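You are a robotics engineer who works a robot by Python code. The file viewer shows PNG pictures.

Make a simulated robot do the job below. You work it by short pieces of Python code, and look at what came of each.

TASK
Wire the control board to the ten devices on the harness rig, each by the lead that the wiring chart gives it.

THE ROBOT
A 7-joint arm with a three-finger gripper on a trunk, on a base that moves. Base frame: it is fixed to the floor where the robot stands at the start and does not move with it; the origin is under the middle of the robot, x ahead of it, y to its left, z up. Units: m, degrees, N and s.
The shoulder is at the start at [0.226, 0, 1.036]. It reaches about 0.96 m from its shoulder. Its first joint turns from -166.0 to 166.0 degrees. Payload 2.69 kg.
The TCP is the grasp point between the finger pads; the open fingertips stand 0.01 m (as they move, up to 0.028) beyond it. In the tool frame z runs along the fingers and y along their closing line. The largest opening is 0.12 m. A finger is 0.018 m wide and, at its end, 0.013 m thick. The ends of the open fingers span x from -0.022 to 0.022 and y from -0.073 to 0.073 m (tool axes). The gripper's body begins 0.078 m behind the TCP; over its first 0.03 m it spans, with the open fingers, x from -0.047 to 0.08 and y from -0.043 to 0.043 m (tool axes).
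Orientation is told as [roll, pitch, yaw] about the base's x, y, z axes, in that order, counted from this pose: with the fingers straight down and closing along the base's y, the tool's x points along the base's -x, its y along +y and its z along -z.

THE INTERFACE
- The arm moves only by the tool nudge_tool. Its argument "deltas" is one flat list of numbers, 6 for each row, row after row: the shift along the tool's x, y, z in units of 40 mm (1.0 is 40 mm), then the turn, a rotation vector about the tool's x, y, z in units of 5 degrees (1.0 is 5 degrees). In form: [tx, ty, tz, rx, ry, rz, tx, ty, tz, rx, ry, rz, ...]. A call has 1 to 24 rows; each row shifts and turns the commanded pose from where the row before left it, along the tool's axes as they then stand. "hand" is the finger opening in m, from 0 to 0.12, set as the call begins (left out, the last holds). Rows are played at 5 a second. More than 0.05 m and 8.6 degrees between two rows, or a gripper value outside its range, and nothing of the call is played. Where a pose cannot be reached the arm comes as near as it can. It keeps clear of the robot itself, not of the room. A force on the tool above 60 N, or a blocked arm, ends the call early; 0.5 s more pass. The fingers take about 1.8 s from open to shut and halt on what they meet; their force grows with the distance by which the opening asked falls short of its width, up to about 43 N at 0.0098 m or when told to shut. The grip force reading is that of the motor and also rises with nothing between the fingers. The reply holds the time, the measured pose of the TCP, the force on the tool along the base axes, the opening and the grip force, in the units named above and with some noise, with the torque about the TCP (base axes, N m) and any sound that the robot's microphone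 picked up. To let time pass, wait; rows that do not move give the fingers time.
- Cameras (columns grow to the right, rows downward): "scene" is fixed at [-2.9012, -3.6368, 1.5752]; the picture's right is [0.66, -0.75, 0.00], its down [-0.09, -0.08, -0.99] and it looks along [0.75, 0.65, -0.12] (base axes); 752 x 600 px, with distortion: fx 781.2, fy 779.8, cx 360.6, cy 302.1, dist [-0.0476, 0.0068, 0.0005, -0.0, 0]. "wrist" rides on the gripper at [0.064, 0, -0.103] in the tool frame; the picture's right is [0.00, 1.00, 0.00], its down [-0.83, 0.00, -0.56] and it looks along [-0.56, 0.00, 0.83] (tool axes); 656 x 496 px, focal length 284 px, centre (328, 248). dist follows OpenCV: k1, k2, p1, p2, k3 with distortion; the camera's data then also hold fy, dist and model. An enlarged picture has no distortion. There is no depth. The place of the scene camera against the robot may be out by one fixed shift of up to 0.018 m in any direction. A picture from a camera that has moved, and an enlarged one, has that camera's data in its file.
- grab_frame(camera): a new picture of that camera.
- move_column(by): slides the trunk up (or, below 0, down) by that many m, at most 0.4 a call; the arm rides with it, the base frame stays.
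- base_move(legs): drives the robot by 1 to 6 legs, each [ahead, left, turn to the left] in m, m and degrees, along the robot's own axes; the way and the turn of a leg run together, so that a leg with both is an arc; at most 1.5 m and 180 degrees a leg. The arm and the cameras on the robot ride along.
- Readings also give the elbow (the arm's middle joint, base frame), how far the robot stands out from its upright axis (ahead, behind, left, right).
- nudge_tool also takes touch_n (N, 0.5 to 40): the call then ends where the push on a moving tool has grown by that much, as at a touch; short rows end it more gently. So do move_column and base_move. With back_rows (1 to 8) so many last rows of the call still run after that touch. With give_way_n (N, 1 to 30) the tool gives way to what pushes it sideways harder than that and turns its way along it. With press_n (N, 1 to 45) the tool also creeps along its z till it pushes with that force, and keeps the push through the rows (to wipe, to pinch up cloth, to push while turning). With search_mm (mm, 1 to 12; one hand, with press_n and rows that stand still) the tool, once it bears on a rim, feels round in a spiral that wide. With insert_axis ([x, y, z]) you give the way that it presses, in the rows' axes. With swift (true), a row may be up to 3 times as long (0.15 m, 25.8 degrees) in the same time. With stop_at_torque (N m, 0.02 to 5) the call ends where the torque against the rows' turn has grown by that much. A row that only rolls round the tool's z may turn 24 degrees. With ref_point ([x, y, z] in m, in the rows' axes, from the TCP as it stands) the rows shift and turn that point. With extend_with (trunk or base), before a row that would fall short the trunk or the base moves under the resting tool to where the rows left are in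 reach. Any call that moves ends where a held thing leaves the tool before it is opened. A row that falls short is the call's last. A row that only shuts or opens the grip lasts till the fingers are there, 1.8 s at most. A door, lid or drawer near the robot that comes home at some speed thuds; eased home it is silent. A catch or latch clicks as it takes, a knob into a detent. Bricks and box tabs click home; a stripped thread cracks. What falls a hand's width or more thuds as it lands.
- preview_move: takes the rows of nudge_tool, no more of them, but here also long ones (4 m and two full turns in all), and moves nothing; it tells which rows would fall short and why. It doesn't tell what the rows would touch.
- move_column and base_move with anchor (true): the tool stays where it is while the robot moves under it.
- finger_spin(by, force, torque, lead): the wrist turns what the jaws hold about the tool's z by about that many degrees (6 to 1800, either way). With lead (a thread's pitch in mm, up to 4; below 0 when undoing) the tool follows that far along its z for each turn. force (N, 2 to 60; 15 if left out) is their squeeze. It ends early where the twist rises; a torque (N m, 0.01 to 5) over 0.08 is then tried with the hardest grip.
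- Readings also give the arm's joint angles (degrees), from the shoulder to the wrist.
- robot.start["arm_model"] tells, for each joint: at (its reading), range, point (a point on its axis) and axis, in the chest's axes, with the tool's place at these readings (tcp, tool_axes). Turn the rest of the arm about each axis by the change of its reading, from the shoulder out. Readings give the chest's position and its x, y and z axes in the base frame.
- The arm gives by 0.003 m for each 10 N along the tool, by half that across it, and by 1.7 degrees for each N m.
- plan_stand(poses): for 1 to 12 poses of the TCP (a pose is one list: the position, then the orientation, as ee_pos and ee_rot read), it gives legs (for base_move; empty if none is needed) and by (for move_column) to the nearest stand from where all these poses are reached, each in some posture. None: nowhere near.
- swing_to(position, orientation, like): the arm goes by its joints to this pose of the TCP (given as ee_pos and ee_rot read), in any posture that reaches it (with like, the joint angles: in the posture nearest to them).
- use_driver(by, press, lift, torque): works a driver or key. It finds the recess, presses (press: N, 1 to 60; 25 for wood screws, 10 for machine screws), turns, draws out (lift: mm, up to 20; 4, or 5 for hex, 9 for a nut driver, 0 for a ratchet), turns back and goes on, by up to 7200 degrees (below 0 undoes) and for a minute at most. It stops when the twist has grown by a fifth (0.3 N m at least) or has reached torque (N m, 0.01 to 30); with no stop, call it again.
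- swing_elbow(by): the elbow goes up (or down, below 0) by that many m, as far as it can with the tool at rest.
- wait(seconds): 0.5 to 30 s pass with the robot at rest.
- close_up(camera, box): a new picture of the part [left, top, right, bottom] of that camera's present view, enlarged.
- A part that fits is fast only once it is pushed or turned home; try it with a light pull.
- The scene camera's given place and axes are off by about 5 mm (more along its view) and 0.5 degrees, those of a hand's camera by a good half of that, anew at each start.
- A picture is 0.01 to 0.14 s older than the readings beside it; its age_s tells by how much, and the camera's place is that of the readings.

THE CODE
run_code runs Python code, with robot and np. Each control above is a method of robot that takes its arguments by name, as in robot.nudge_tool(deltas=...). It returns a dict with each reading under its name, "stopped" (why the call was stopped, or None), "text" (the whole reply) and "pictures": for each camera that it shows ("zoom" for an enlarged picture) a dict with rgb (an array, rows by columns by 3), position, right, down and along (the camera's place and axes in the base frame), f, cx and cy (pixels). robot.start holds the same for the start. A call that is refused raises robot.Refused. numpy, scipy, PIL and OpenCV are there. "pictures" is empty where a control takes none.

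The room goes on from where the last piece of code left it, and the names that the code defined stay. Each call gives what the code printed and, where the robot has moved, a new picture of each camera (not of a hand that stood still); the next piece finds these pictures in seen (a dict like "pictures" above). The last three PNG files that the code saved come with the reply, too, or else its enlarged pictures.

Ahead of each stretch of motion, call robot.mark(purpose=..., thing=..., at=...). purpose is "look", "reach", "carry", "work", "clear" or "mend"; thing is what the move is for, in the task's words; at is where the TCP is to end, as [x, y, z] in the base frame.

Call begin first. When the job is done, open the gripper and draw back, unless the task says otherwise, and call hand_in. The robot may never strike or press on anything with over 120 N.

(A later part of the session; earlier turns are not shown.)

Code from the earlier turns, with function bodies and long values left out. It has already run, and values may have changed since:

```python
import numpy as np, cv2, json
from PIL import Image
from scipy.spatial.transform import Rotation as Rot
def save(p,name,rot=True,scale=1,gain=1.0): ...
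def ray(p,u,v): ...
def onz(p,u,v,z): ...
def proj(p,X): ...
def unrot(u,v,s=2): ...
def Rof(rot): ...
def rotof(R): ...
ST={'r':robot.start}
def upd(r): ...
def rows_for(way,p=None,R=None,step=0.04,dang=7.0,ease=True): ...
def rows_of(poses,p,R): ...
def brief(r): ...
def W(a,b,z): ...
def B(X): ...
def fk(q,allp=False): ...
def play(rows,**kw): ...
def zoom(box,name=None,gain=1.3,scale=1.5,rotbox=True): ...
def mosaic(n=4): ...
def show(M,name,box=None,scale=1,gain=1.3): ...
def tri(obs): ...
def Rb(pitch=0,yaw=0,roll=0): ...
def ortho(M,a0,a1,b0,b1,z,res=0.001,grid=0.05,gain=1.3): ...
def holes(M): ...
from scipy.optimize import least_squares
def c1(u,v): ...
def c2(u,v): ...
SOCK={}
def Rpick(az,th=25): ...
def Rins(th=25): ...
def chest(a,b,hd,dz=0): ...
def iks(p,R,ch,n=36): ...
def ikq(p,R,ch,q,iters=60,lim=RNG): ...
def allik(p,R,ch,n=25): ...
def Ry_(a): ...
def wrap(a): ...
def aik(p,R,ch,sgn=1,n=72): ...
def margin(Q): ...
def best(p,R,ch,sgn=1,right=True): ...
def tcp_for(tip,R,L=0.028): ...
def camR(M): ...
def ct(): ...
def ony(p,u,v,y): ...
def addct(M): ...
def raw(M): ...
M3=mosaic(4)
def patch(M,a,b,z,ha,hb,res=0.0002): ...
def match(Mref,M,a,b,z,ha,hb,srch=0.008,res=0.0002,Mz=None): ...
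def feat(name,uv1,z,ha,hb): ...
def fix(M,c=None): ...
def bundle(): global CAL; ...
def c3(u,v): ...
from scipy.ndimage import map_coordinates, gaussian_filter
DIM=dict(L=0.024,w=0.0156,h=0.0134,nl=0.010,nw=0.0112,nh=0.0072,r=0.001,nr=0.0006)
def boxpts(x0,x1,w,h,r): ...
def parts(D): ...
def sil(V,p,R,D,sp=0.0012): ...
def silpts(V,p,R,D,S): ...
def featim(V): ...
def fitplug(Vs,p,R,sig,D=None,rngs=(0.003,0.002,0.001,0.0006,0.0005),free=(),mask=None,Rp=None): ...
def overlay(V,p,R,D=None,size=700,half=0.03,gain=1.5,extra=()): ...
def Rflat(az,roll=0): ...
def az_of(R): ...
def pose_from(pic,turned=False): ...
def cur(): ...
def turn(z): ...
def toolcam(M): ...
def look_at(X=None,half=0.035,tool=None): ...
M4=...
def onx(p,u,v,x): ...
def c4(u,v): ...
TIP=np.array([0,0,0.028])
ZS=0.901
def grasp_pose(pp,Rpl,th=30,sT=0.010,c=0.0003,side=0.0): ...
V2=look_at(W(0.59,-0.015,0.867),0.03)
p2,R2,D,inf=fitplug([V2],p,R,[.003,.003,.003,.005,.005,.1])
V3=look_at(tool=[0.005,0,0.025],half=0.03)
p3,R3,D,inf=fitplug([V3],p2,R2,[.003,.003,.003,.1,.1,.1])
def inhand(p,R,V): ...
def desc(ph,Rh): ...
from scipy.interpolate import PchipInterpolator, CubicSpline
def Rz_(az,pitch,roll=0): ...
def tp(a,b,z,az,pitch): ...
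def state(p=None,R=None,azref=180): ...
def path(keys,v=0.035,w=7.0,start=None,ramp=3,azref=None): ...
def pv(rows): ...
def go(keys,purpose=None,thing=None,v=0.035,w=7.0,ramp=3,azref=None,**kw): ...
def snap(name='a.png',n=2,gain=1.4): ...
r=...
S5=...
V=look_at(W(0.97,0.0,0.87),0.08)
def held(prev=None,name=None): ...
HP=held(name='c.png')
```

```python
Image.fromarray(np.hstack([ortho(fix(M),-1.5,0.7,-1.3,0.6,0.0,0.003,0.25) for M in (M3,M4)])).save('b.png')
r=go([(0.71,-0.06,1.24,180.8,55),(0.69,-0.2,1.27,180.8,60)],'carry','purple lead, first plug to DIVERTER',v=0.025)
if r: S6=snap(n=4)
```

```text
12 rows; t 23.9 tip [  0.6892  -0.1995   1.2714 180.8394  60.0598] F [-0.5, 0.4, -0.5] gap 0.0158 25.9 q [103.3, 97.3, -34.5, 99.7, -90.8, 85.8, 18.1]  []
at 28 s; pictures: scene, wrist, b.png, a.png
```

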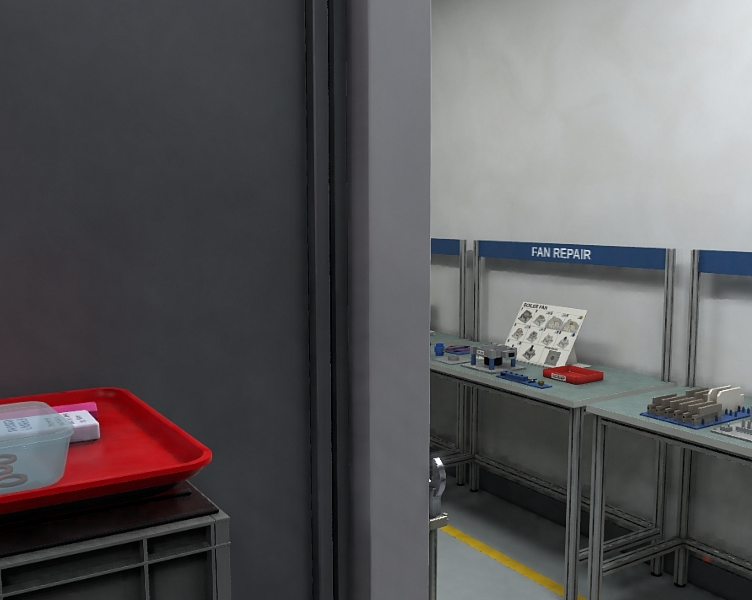

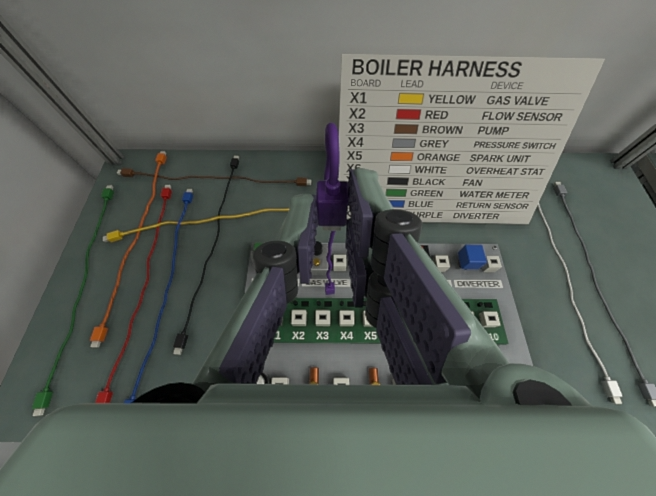

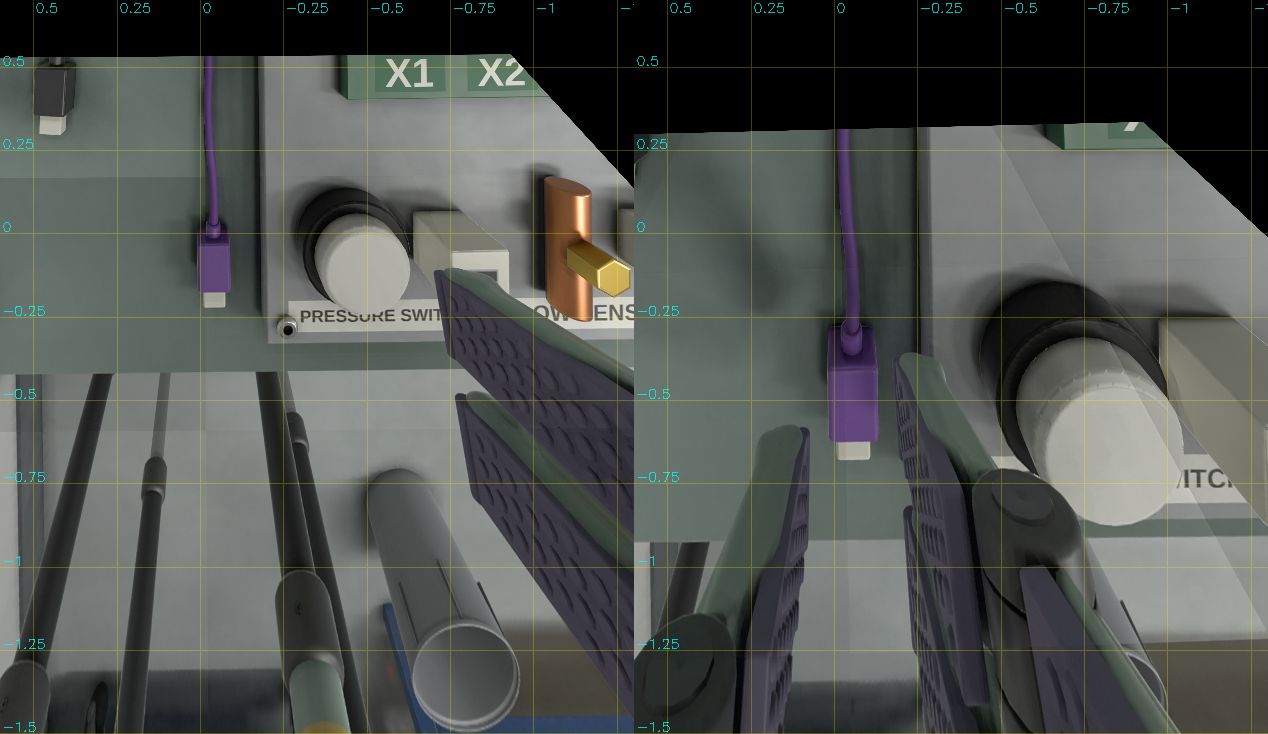

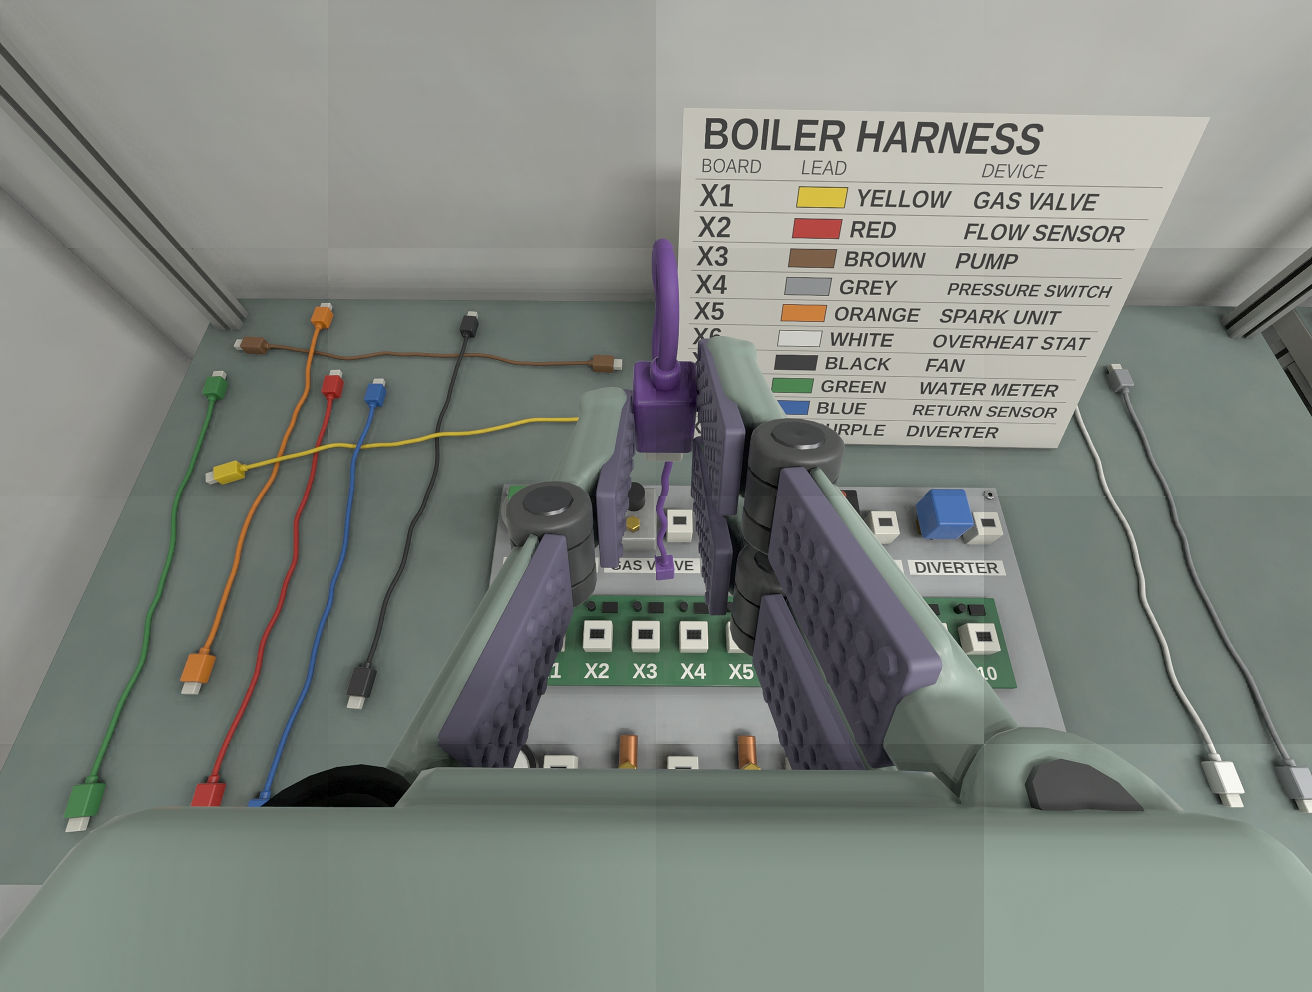

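```python
Xg=S6['position']+ray(S6,665*2,567*2)*0.49; print(B(Xg))
V=look_at(Xg,0.03)
Rh=Rot.from_euler('yz',[90,-18.3],degrees=True).as_matrix()
p,R,D,inf=fitplug([V],Xg+[0,0,0.008],Rh,[.01,.01,.03,.3,.2,.2],rngs=(0.005,0.003,0.002,0.001,0.0008)); print(B(p),B(R.T).round(2),inf['inl'])
Image.fromarray(overlay(V,p,R)).save('a.png')
for sa,sb in ((0.215,-0.2),(0.25,-0.2),(0.215,-0.3),(0.18,-0.3)):
    c=chest(sa-0.2265*np.cos(np.radians(18.3)),sb-0.2265*np.sin(np.radians(18.3)),18.3)
    print(sa,sb)
    for k in [(0.52,-0.61,1.24,180,60),(0.83,-0.506,0.915,180,60),(0.72,-0.476,0.915,180,60),(0.6,-0.61,0.872,180,-30),(0.6,-0.61,0.872,200,-30),(0.6,-0.61,0.93,200,-20)]:
        m,q=best(*tp(*k),c); print('   ',k,round(m),None if q is None else q.round(0))
```

```text
[ 0.76989198 -0.20587097  0.93165316]
[ 0.76652289 -0.20727549  0.94476141] [[ 0.09  0.31 -0.95]
 [-0.21  0.94  0.28]
 [ 0.97  0.17  0.15]] 0.7631578947368421
0.215 -0.2
    (0.52, -0.61, 1.24, 180, 60) 24 [126.  89. -30.  96. -75.  90.  -4.]
    (0.83, -0.506, 0.915, 180, 60) 42 [ 105.   68.  -70.  105. -119.   55.   12.]
    (0.72, -0.476, 0.915, 180, 60) 21 [  90.   33.  -31.  126. -133.   91.   -8.]
    (0.6, -0.61, 0.872, 180, -30) 4 [  84.  108. -113.   58.  -69.  111.  -13.]
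    (0.6, -0.61, 0.872, 200, -30) 5 [  88.  108. -105.   70.  -80.  110.  -25.]
    (0.6, -0.61, 0.93, 200, -20) 3 [ 95. 110. -94.  73. -78. 110. -25.]
0.25 -0.2
    (0.52, -0.61, 1.24, 180, 60) 24 [131.  88. -29.  97. -71.  91.  -6.]
    (0.83, -0.506, 0.915, 180, 60) 36 [ 113.   74.  -77.  111. -116.   49.   16.]
    (0.72, -0.476, 0.915, 180, 60) 17 [  96.   31.  -32.  130. -130.   93.   -8.]
    (0.6, -0.61, 0.872, 180, -30) 4 [  91.  109. -109.   68.  -70.  110.  -10.]
    (0.6, -0.61, 0.872, 200, -30) 5 [  94.  108. -102.   79.  -81.  110.  -22.]
    (0.6, -0.61, 0.93, 200, -20) 4 [101. 109. -91.  81. -79. 111. -24.]
0.215 -0.3
    (0.52, -0.61, 1.24, 180, 60) 24 [125.  88. -25. 112. -75.  91.  12.]
    (0.83, -0.506, 0.915, 180, 60) 30 [ 104.   81.  -83.  117. -129.   50.   40.]
    (0.72, -0.476, 0.915, 180, 60) 10 [  72.   25.  -23.  137. -147.   99.   -3.]
    (0.6, -0.61, 0.872, 180, -30) 4 [  87.  109. -104.   77.  -66.  111.    5.]
    (0.6, -0.61, 0.872, 200, -30) 3 [  88.  107. -100.   85.  -76.  112.   -8.]
    (0.6, -0.61, 0.93, 200, -20) 2 [ 95. 108. -87.  89. -75. 113.  -8.]
0.18 -0.3
    (0.52, -0.61, 1.24, 180, 60) 24 [121.  89. -28. 110. -79.  89.  13.]
    (0.83, -0.506, 0.915, 180, 60) 34 [  98.   78.  -80.  110. -130.   52.   36.]
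    (0.72, -0.476, 0.915, 180, 60) 15 [ 114.   95.  -91.  132. -135.   43.   60.]
    (0.6, -0.61, 0.872, 180, -30) 4 [  80.  108. -108.   68.  -65.  111.    2.]
    (0.6, -0.61, 0.872, 200, -30) 3 [  82.  107. -102.   77.  -76.  112.  -11.]
    (0.6, -0.61, 0.93, 200, -20) 3 [ 89. 109. -91.  81. -75. 112. -10.]
at 28 s; pictures: a.png
```

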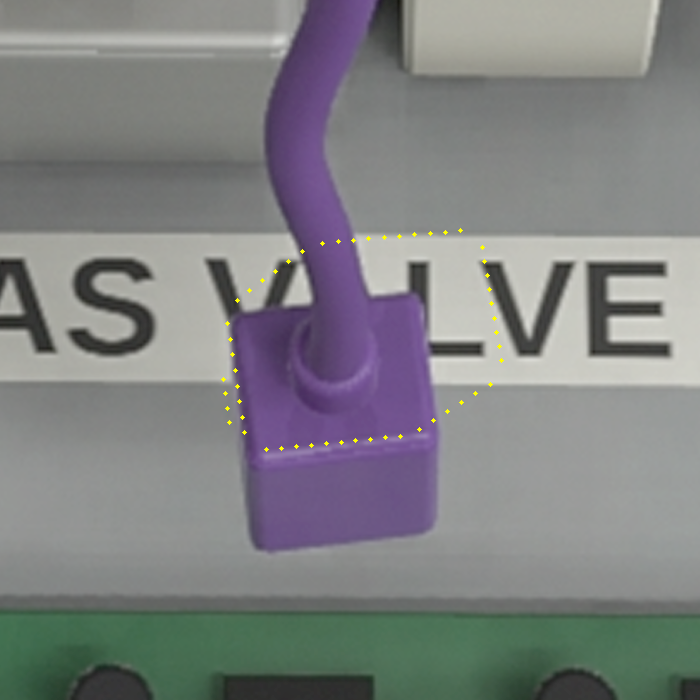

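```python
def base_by(da,db,turn_=0,**kw):
    hd=np.radians(ST['r']['robot x, y, heading'][2]); d=W(da,db,0)
    leg=[d[0]*np.cos(hd)+d[1]*np.sin(hd),-d[0]*np.sin(hd)+d[1]*np.cos(hd),turn_]
    r=upd(robot.base_move(legs=[leg],**kw)); print('base',r['robot x, y, heading'],'t',r['time_s'],'shoulder',shoulder().round(3),'tip',state().round(4),r['stopped'] or ''); return r
def chnow(): r=ST['r']; return np.array(r['chest position']),np.array(r['chest axes']).T
def shoulder(): c,R=chnow(); return B(c+R@np.array([0.1,0,0]))
robot.mark(purpose='carry',thing='purple lead, first plug to DIVERTER',at=(cur()[0]+W(0,-0.27,0)).tolist())
base_by(0,-0.27)
r=go([(0.62,-0.57,1.275,180.8,60),(0.515,-0.61,1.24,180.8,60)],'carry','purple lead, first plug to DIVERTER',v=0.022)
if r: S7=snap(n=4)
```

```text
base [-0.0824, -0.2573, -0.0] t 31.0 shoulder [ 0.217 -0.2    1.037] tip [  0.6896  -0.469    1.2692 180.9091  60.1094] 
14 rows; t 35.0 tip [  0.5176  -0.6097   1.2413 180.9045  59.9553] F [0.1, -0.2, -0.5] gap 0.0158 25.9 q [116.1, 84.6, -19.1, 95.0, -84.1, 101.2, -3.0]  []
at 39 s; pictures: scene, wrist, a.png
```

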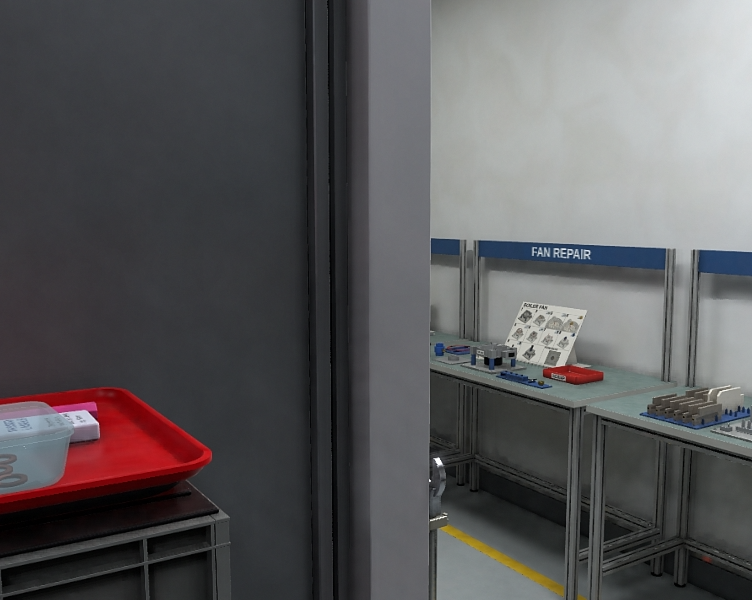

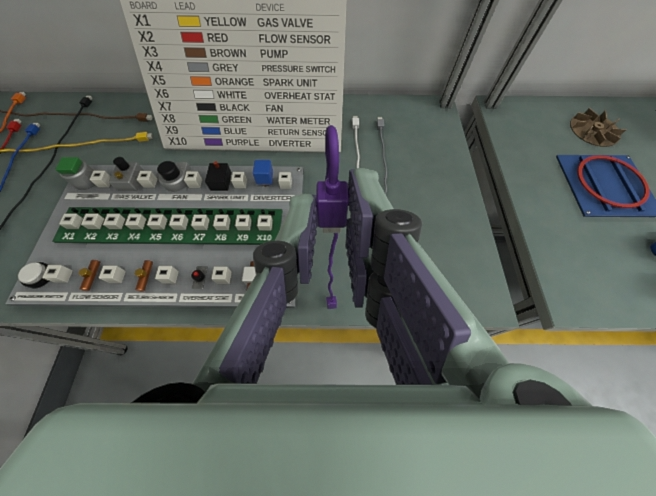

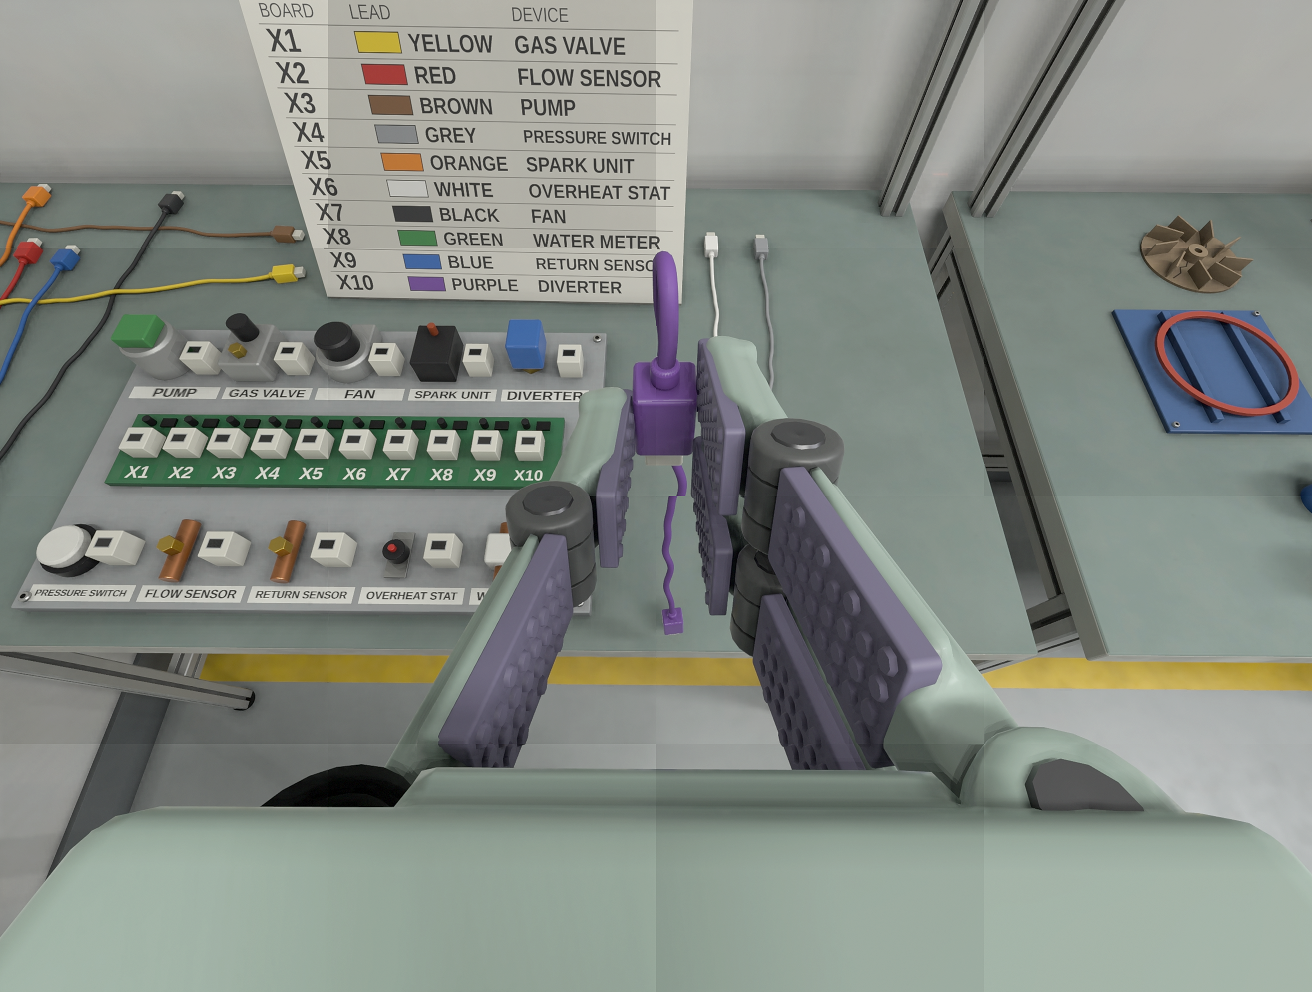

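```python
r=go([(0.555,-0.61,1.225,180.8,60),(0.59,-0.61,1.185,180.8,60),(0.65,-0.605,1.12,180.8,60)],'carry','purple lead, first plug to DIVERTER',v=0.014)
if r: S8=snap(n=4)
```

```text
16 rows; t 43.6 tip [  0.6488  -0.6042   1.1213 181.0323  60.1145] F [0.3, 1.2, -0.8] gap 0.0158 25.4 q [111.3, 72.7, -35.2, 103.2, -96.5, 85.9, -3.2]  []
at 44 s; pictures: scene, wrist, a.png
```

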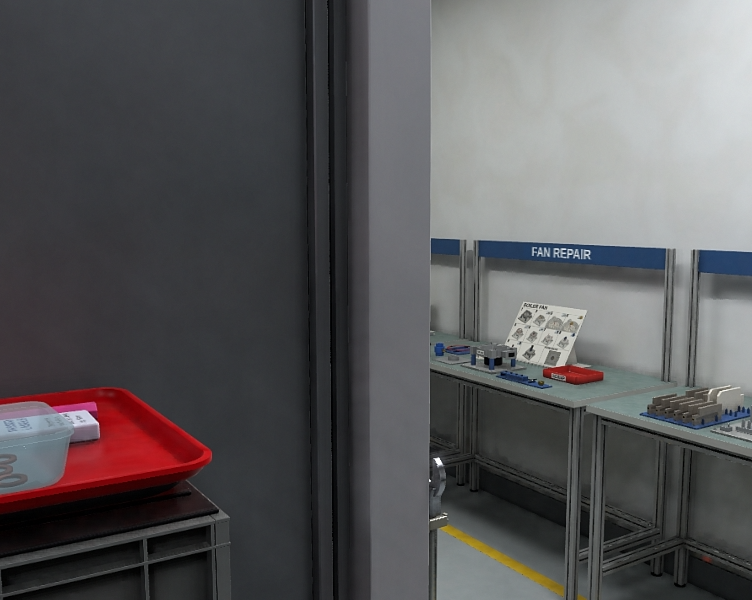

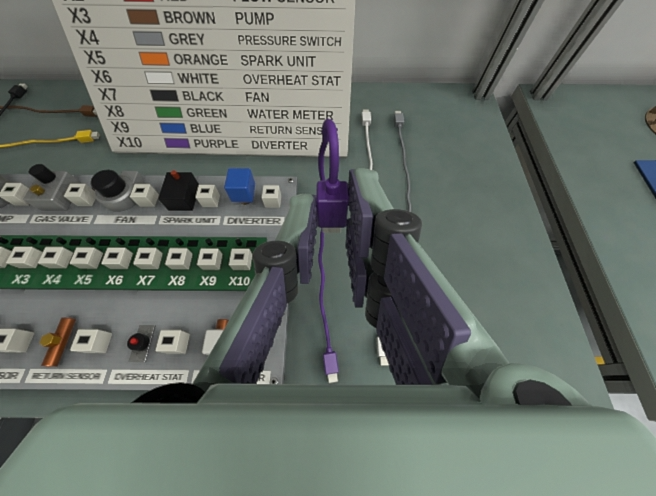

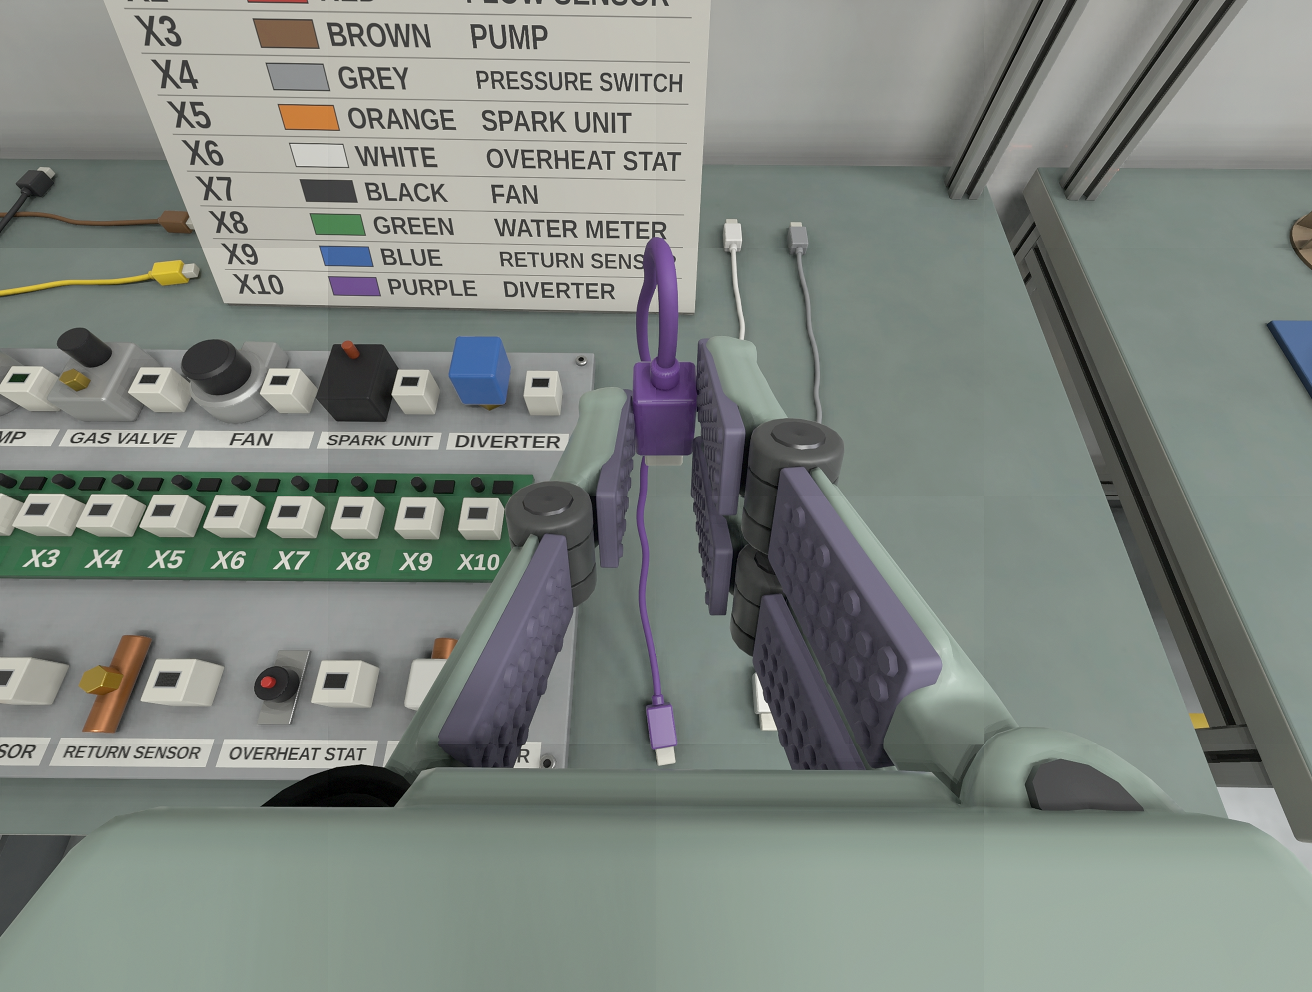

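```python
for i in range(10): SOCK['X%d'%(i+1)]=np.array([0.7164+0.00066*i,-0.1021-0.04178*i,ZS])
for i,n in enumerate(['PUMP','GAS VALVE','FAN','SPARK UNIT','DIVERTER']): SOCK[n]=np.array([0.8239+0.00157*i,-0.1174-0.0975*i,ZS])
for i,n in enumerate(['PRESSURE SWITCH','FLOW SENSOR','RETURN SENSOR','OVERHEAT STAT','WATER METER']): SOCK[n]=np.array([0.6095+0.00157*i,-0.1203-0.0976*i,ZS])
RIGYAW=0.9
NOSE=DIM['L']+DIM['nl']
def ins_pose(Xw,h,hp=None,az=180):
    """tool pose with the nose's tip h over the socket's mouth Xw (base frame)"""
    ph,Rh=hp or HP
    Rpl=Rflat(az+RIGYAW)@Ry_(np.pi/2)
    # the pads fix the plug's yaw and roll; take only its pitch from the picture
    th=np.arctan2(Rh[2,0],-Rh[0,0]); Rh2=np.c_[[-np.cos(th),0,np.sin(th)],[0,1,0],[-np.sin(th),0,-np.cos(th)]]
    R=Rpl@Rh2.T; return Xw+[0,0,h]-R@(ph+Rh[:,0]*NOSE),R
HOLE=(0.0078,0.0122)
def fithole(V,X0,name=None,sz=0.0008,rngs=(0.003,0.0015,0.0007,0.0005),skipfar=False):
    Rr=Rflat(RIGYAW); ea,eb=Rr[:,0],Rr[:,1]; X=np.array(X0,float)
    g=cv2.GaussianBlur(np.ascontiguousarray(V['rgb']).astype(np.float32).mean(2),(0,0),1.0)
    off=[];nr=[]
    for sg in (1,-1):
        for t in np.linspace(-0.8,0.8,9):
            if not(skipfar and sg==1): off.append(ea*sg*HOLE[0]/2+eb*t*HOLE[1]/2); nr.append(ea*sg)
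            off.append(eb*sg*HOLE[1]/2+ea*t*HOLE[0]/2); nr.append(eb*sg)
    off=np.array(off); nr=np.array(nr)
    for rg in rngs:
        ts=np.linspace(-rg,rg,61); P=X+off[:,None]+nr[:,None]*ts[None,:,None]
        f=lambda P:(lambda uv:map_coordinates(g,[uv[...,1]-.5,uv[...,0]-.5],order=1))(proj(V,P))
        gi,go_=f(P-nr[:,None]*0.00025),f(P+nr[:,None]*0.00025); d=np.log(go_+8)-np.log(gi+8); im=d.argmax(1); ok=(im>0)&(im<60)&(d.max(1)>0.15)
        q=proj(V,P[np.arange(len(P)),im])[ok]
        def res(x):
            hit=np.array([onz(V,u,v,x[2]) for u,v in q]); r=((hit-x-off[ok])*nr[ok]).sum(1)/max(0.00012,rg/5)
            return np.r_[np.sign(r)*np.sqrt(np.log1p(r**2)),(x[2]-X0[2])/sz]
        o=least_squares(res,X,x_scale=1e-3); X=o.x
    return X,float((np.abs(o.fun[:-1])<1).sum()/len(off)),[X+o_ for o_ in off]
def aim(sock,name='a.png',**kw):
    global HP
    V=look_at(tool=[-0.006,0,0.036],half=0.034); pc,Rc=V['pose']; ph,Rh=HP
    p,R,D,inf=fitplug([V],pc+Rc@ph,Rc@Rh,[.002,.0005,.002,.02,.15,.02],rngs=(0.002,0.001,0.0006,0.0005)); HP=inhand(p,R,V)
    X,q,pts=fithole(V,W(*SOCK[sock]),**kw)
    tipw=p+R[:,0]*NOSE
    Image.fromarray(overlay(V,p+0,R,size=900,half=0.036,gain=1.6,extra=pts)).save(name)
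    print('in hand',desc(*HP),round(inf['inl'],2),'| hole',B(X).round(4),'vs map',(1000*(B(X)-SOCK[sock])).round(1),'fit',round(q,2),'| nose-hole mm',(1000*B(tipw-X)).round(1),'axis',B(R[:,0]).round(3))
    return X,(pc,Rc)
HP=held()
g,Rg=ins_pose(W(*SOCK['DIVERTER']),0.015); k=state(g,Rg); print(k)
r=go([(0.73,-0.545,1.05,181,60),(k[0]-0.012,k[1],k[2]+0.035,k[3],k[4]),k],'carry','purple lead, first plug to DIVERTER',v=0.022)
if r:
    X,pc=aim('DIVERTER'); S9=snap('b.png',n=2)
```

```text
in hand {'pos': [11.9, -0.3, 28.3], 'theta': np.float64(25.3), 'yaw': np.float64(0.6), 'roll': np.float64(0.0)} 1.0
[  0.82479992  -0.50744202   0.93890134 180.9         64.6887269 ]
15 rows; t 47.0 tip [  0.8244  -0.5075   0.9366 180.213   64.5016] F [0.3, -0.4, 0.1] gap 0.0158 25.6 q [99.1, 53.8, -54.7, 107.3, -125.2, 63.9, 2.2]  []
in hand {'pos': [11.7, -0.3, 29.0], 'theta': np.float64(24.9), 'yaw': np.float64(0.7), 'roll': np.float64(-0.0)} 1.0 | hole [ 0.8292 -0.51    0.9001] vs map [-0.9 -2.6 -0.9] fit 0.44 | nose-hole mm [ 0.7  2.5 13.1] axis [-0.01  -0.009 -1.   ]
at 47 s; pictures: scene, wrist, a.png, b.png
```

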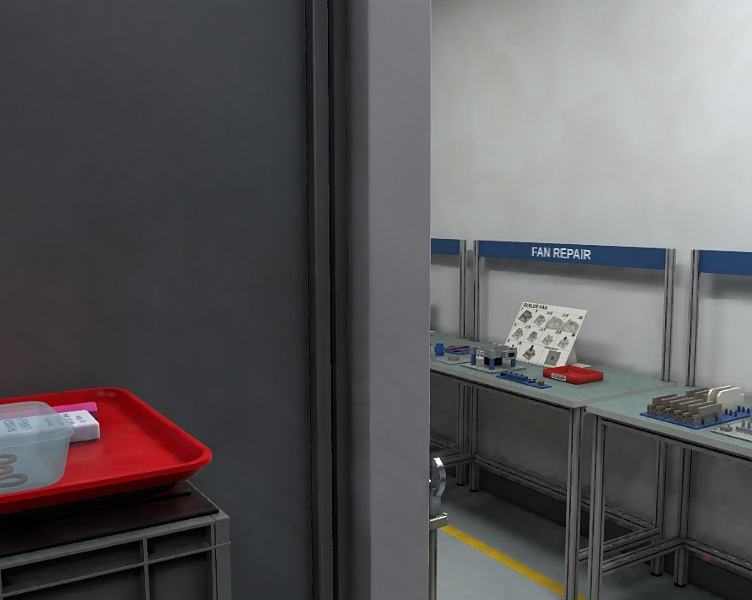

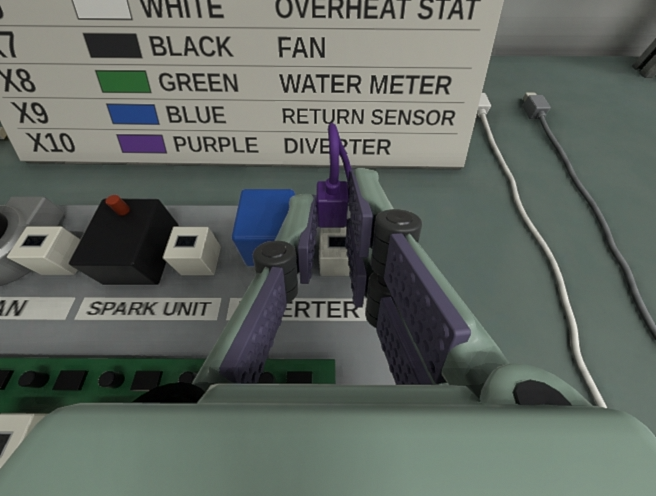

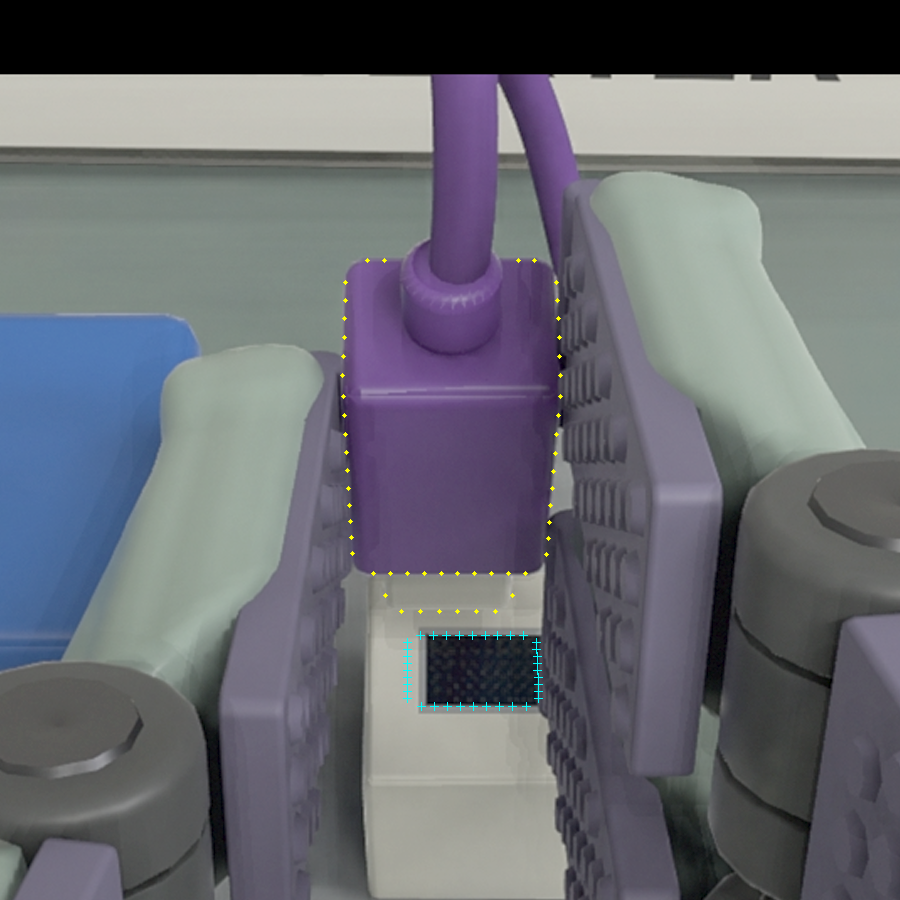

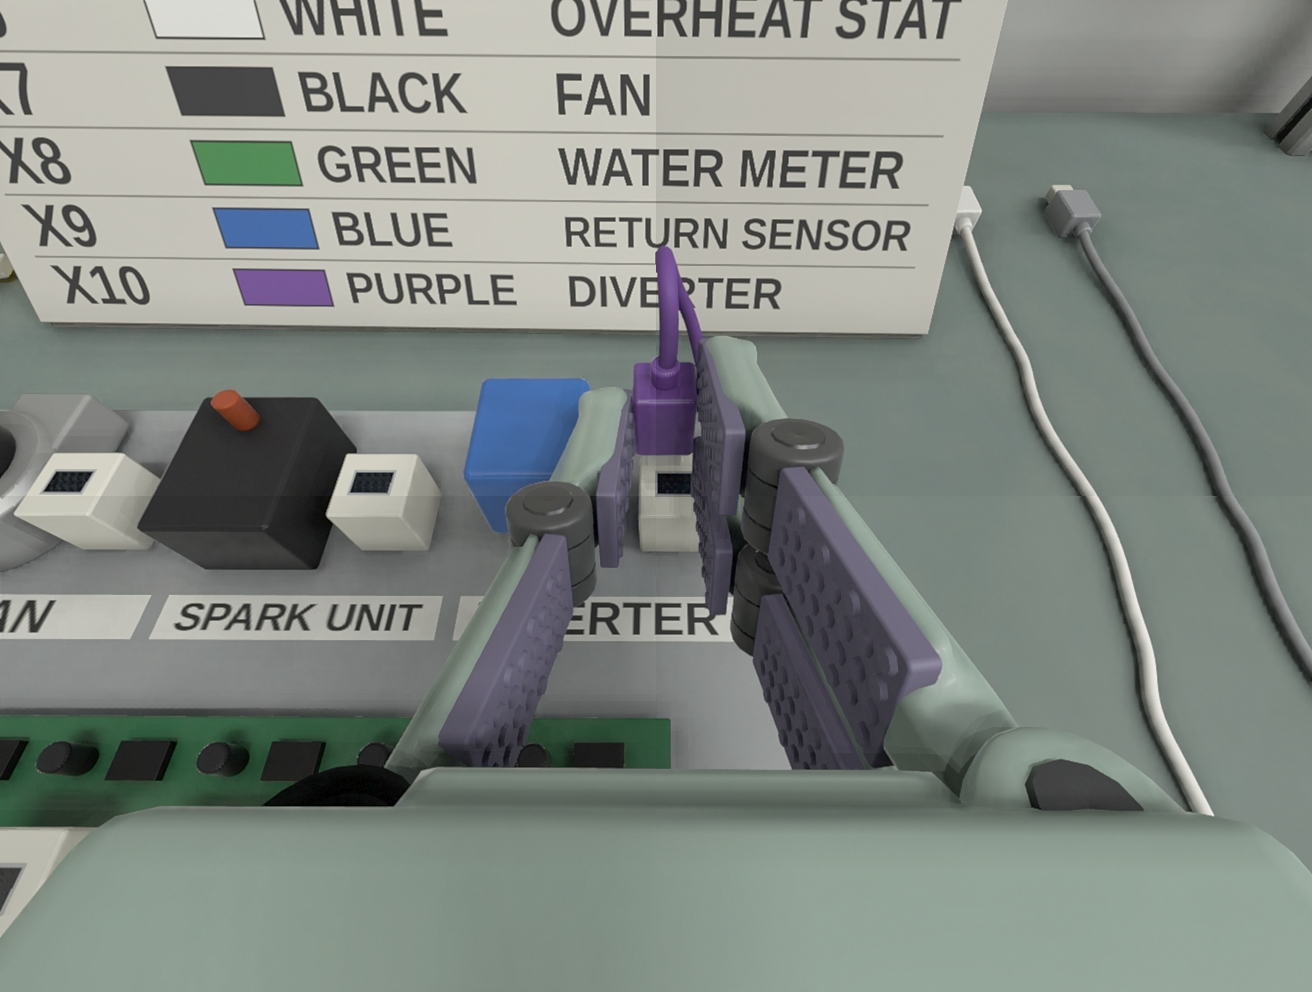

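```python
def raybox(o,d,lo,hi):
    with np.errstate(divide='ignore',invalid='ignore'):
        t1=(lo-o)/d; t2=(hi-o)/d
    return np.minimum(t1,t2).max(-1)<np.maximum(t1,t2).min(-1)
def occl(V,P,gap=None,plug=None,m=0.0005):
    pc,Rc=V['pose']; o=Rc.T@(V['position']-pc); d=(P-V['position'])@Rc; g=(gap or ST['r']['finger_gap'])/2-m
    out=np.zeros(P.shape[:-1],bool)
    for x0,x1,sg in ((0.004,0.022,1),(-0.022,-0.004,1),(-0.009,0.009,-1)):
        ys=sorted([sg*g,sg*(g+0.02)]); out|=raybox(o,d,np.array([x0-m,ys[0],-0.06]),np.array([x1+m,ys[1],0.028+m]))
    if plug is not None:
        p,R=plug; o=R.T@(V['position']-p); d=(P-V['position'])@R
        out|=raybox(o,d,np.array([0,-DIM['w']/2,-DIM['h']/2]),np.array([DIM['L'],DIM['w']/2,DIM['h']/2]))|raybox(o,d,np.array([0,-DIM['nw']/2,-DIM['nh']/2]),np.array([NOSE+m,DIM['nw']/2,DIM['nh']/2+m]))
    return out
def fithole(V,X0,sz=0.0008,plug=None,srch=0.006,useocc=True):
    Rr=Rflat(RIGYAW); ea,eb=Rr[:,0],Rr[:,1]; X=np.array(X0,float)
    g=np.log(cv2.GaussianBlur(np.ascontiguousarray(V['rgb']).astype(np.float32).mean(2),(0,0),1.0)+15)
    off=[];nr=[]
    for sg in (1,-1):
        for t in np.linspace(-0.8,0.8,9):
            off.append(ea*sg*HOLE[0]/2+eb*t*HOLE[1]/2); nr.append(ea*sg)
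            off.append(eb*sg*HOLE[1]/2+ea*t*HOLE[0]/2); nr.append(eb*sg)
    off=np.array(off); nr=np.array(nr)
    f=lambda P:(lambda uv:map_coordinates(g,[uv[...,1]-.5,uv[...,0]-.5],order=1))(proj(V,P))
    oc=lambda P: occl(V,P,plug=plug) if useocc else np.zeros(P.shape[:-1],bool)
    gr=np.arange(-srch,srch+1e-9,0.0003); C=X+(gr[:,None,None]*ea+gr[None,:,None]*eb).reshape(-1,3); P=C[:,None]+off
    sc=(np.clip(f(P+nr*0.0004)-f(P-nr*0.0004),-0.5,0.8)*~oc(P+nr*0.0004)).sum(1); X=C[sc.argmax()]
    for rg in (0.0008,0.0005):
        vis=~oc(X+off+nr*0.0004)
        ts=np.linspace(-rg,rg,41); P=X+off[:,None]+nr[:,None]*ts[None,:,None]
        d=np.exp(f(P+nr[:,None]*0.0002))-np.exp(f(P-nr[:,None]*0.0002)); d=d/np.exp(f(P))**0.5; im=d.argmax(1); ok=(im>0)&(im<40)&(d.max(1)>1)&vis
        q=proj(V,P[np.arange(len(P)),im])[ok]
        def res(x):
            hit=np.array([onz(V,u,v,x[2]) for u,v in q]); r=((hit-x-off[ok])*nr[ok]).sum(1)/0.0002
            return np.r_[np.sign(r)*np.sqrt(np.log1p(r**2)),(x[2]-X0[2])/sz]
        o=least_squares(res,X,x_scale=1e-3); X=o.x
    return X,float((np.abs(o.fun[:-1])<1).sum()/len(off)),[X+o_ for o_ in off[ok]]
OFF=np.zeros(3)
def aim(sock,name='a.png',**kw):
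    global HP
    V=look_at(tool=[-0.006,0,0.036],half=0.034); pc,Rc=V['pose']; ph,Rh=HP
    p,R,D,inf=fitplug([V],pc+Rc@ph,Rc@Rh,[.002,.0005,.002,.02,.15,.02],rngs=(0.002,0.001,0.0006,0.0005)); HP=inhand(p,R,V)
    X,q,pts=fithole(V,W(*(SOCK[sock]+OFF)),plug=(p,R),**kw)
    tipw=p+R[:,0]*NOSE
    Image.fromarray(overlay(V,p+0,R,size=800,half=0.034,gain=1.6,extra=pts)).save(name)
    print('in hand',desc(*HP),round(inf['inl'],2),'| hole',B(X).round(4),'vs map',(1000*(B(X)-SOCK[sock])).round(1),'fit',round(q,2),'| nose-hole mm',(1000*B(tipw-X)).round(1),'axis',B(R[:,0]).round(3))
    return X,(pc,Rc)
X,pc=aim('DIVERTER')
for sname in ('SPARK UNIT','FAN'):
    V=look_at(W(*SOCK[sname]),0.02); Xs,q,pts=fithole(V,W(*SOCK[sname]),useocc=False,sz=0.003); print(sname,(1000*(B(Xs)-SOCK[sname])).round(1),q)
for sname in SOCK:
    if SOCK[sname][1]>-0.5 or sname=='DIVERTER':
        Xs,q,pts=fithole(S7,W(*SOCK[sname]),useocc=False,sz=0.0001); print(sname,(1000*(B(Xs)-SOCK[sname])).round(1),round(q,2),end='; ')
```

```text
in hand {'pos': [11.6, -0.3, 29.1], 'theta': np.float64(24.8), 'yaw': np.float64(0.7), 'roll': np.float64(-0.1)} 1.0 | hole [ 0.829  -0.5118  0.9005] vs map [-1.1 -4.4 -0.5] fit 0.69 | nose-hole mm [ 1.   4.3 12.6] axis [-0.012 -0.01  -1.   ]
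SPARK UNIT [ 1.5 -3.6 -4. ] 1.0
FAN [ 1.  -3.4 -2.5] 0.5555555555555556
X1 [ 0.6 -7.2  0. ] 0.56; X2 [ 0.5 -7.1 -0. ] 0.64; X3 [ 0.4 -6.9 -0. ] 0.78; X4 [ 0.4 -6.7  0. ] 0.92; X5 [ 0.1 -6.4  0. ] 0.94; X6 [-0.1 -6.2  0. ] 0.94; X7 [ 0.2 -6.   0. ] 0.92; X8 [-0.1 -5.9  0. ] 0.92; X9 [-0.3 -5.8  0. ] 0.97; X10 [-0.6 -5.7  0. ] 0.92; PUMP [ 0.5 -7.1 -0. ] 0.61; GAS VALVE [ 0.7 -6.8 -0. ] 0.81; FAN [ 0.2 -6.5 -0. ] 0.81; SPARK UNIT [-0.2 -6.1 -0. ] 0.81; DIVERTER [-0.1 -6.1 -0. ] 0.78; Traceback (most recent call last):
  File "code37", line 53, in <module>
    Xs,q,pts=fithole(S7,W(*SOCK[sname]),useocc=False,sz=0.0001); print(sname,(1000*(B(Xs)-SOCK[sname])).round(1),round(q,2),end='; ')
             ~~~~~~~^^^^^^^^^^^^^^^^^^^^^^^^^^^^^^^^^^^^^^^^^^^
  File "code37", line 36, in fithole
    o=least_squares(res,X,x_scale=1e-3); X=o.x
  File "code37", line 34, in res
    hit=np.array([onz(V,u,v,x[2]) for u,v in q]); r=((hit-x-off[ok])*nr[ok]).sum(1)/0.0002
                                                      ~~~^~
ValueError: operands could not be broadcast together with shapes (0,) (3,)
at 47 s; pictures: a.png
```

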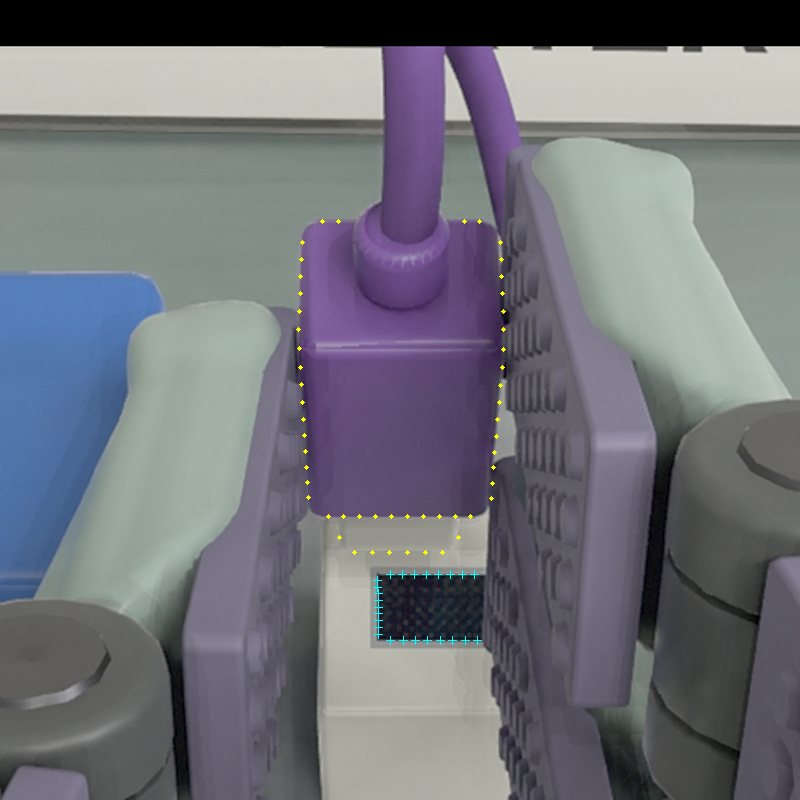

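```python
OFF=np.array([-0.0005,-0.0044,0])
def info(r): return {k:r.get(k) for k in ('time_s','wrist_force','mean force','moment','finger_gap','grip_force','stopped') if r.get(k) is not None},[l for l in r['text'].split('\n') if not any(l.startswith(k) for k in ('time_s','ee_','wrist_f','mean f','moment','finger_gap','grip_f','joint','elbow','trunk','robot x','stands','chest'))]
g1,Rg=ins_pose(X,0.003); g2,_=ins_pose(X,-0.004)
robot.mark(purpose='work',thing='purple plug into DIVERTER',at=ins_pose(X,-0.01)[0].tolist())
rows=rows_for([(g1,Rg,0.003),(g2,Rg,0.001)],*pc); print(len(rows))
r=play(rows,touch_n=5,hand=0.004); print(info(r))
def status(X,name='a.png'):
    global HP
    V=look_at(tool=[-0.003,0,0.032],half=0.03); pc,Rc=V['pose']; ph,Rh=HP
    def mk(V,uv):
        return np.ones(len(uv),bool)
    D=dict(DIM); 
    p,R,D,inf=fitplug([V],pc+Rc@ph,Rc@Rh,[.002,.0005,.002,.02,.15,.02],rngs=(0.0015,0.001,0.0006,0.0005))
    Image.fromarray(overlay(V,p,R,size=800,half=0.03,gain=1.6)).save(name)
    print('in hand',desc(*inhand(p,R,V)),round(inf['inl'],2),'nose-hole',(1000*B(p+R[:,0]*NOSE-X)).round(1),'by ee',(1000*B(np.array(ST['r']['ee_pos'])+Rc@(ph+Rh[:,0]*NOSE)-X)).round(1))
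    return V
V=status(X)
```

```text
11
({'time_s': 49.6, 'wrist_force': [-0.4, 0.3, 0.5], 'moment': [-0.01, 0.06, 0.01], 'finger_gap': 0.0158, 'grip_force': 42.6}, [])
in hand {'pos': [11.8, -0.3, 28.6], 'theta': np.float64(25.8), 'yaw': np.float64(0.5), 'roll': np.float64(0.2)} 0.94 nose-hole [ 0.4  0.3 -3. ] by ee [ 1.4  2.  -3.2]
at 50 s; pictures: scene, wrist, a.png
```

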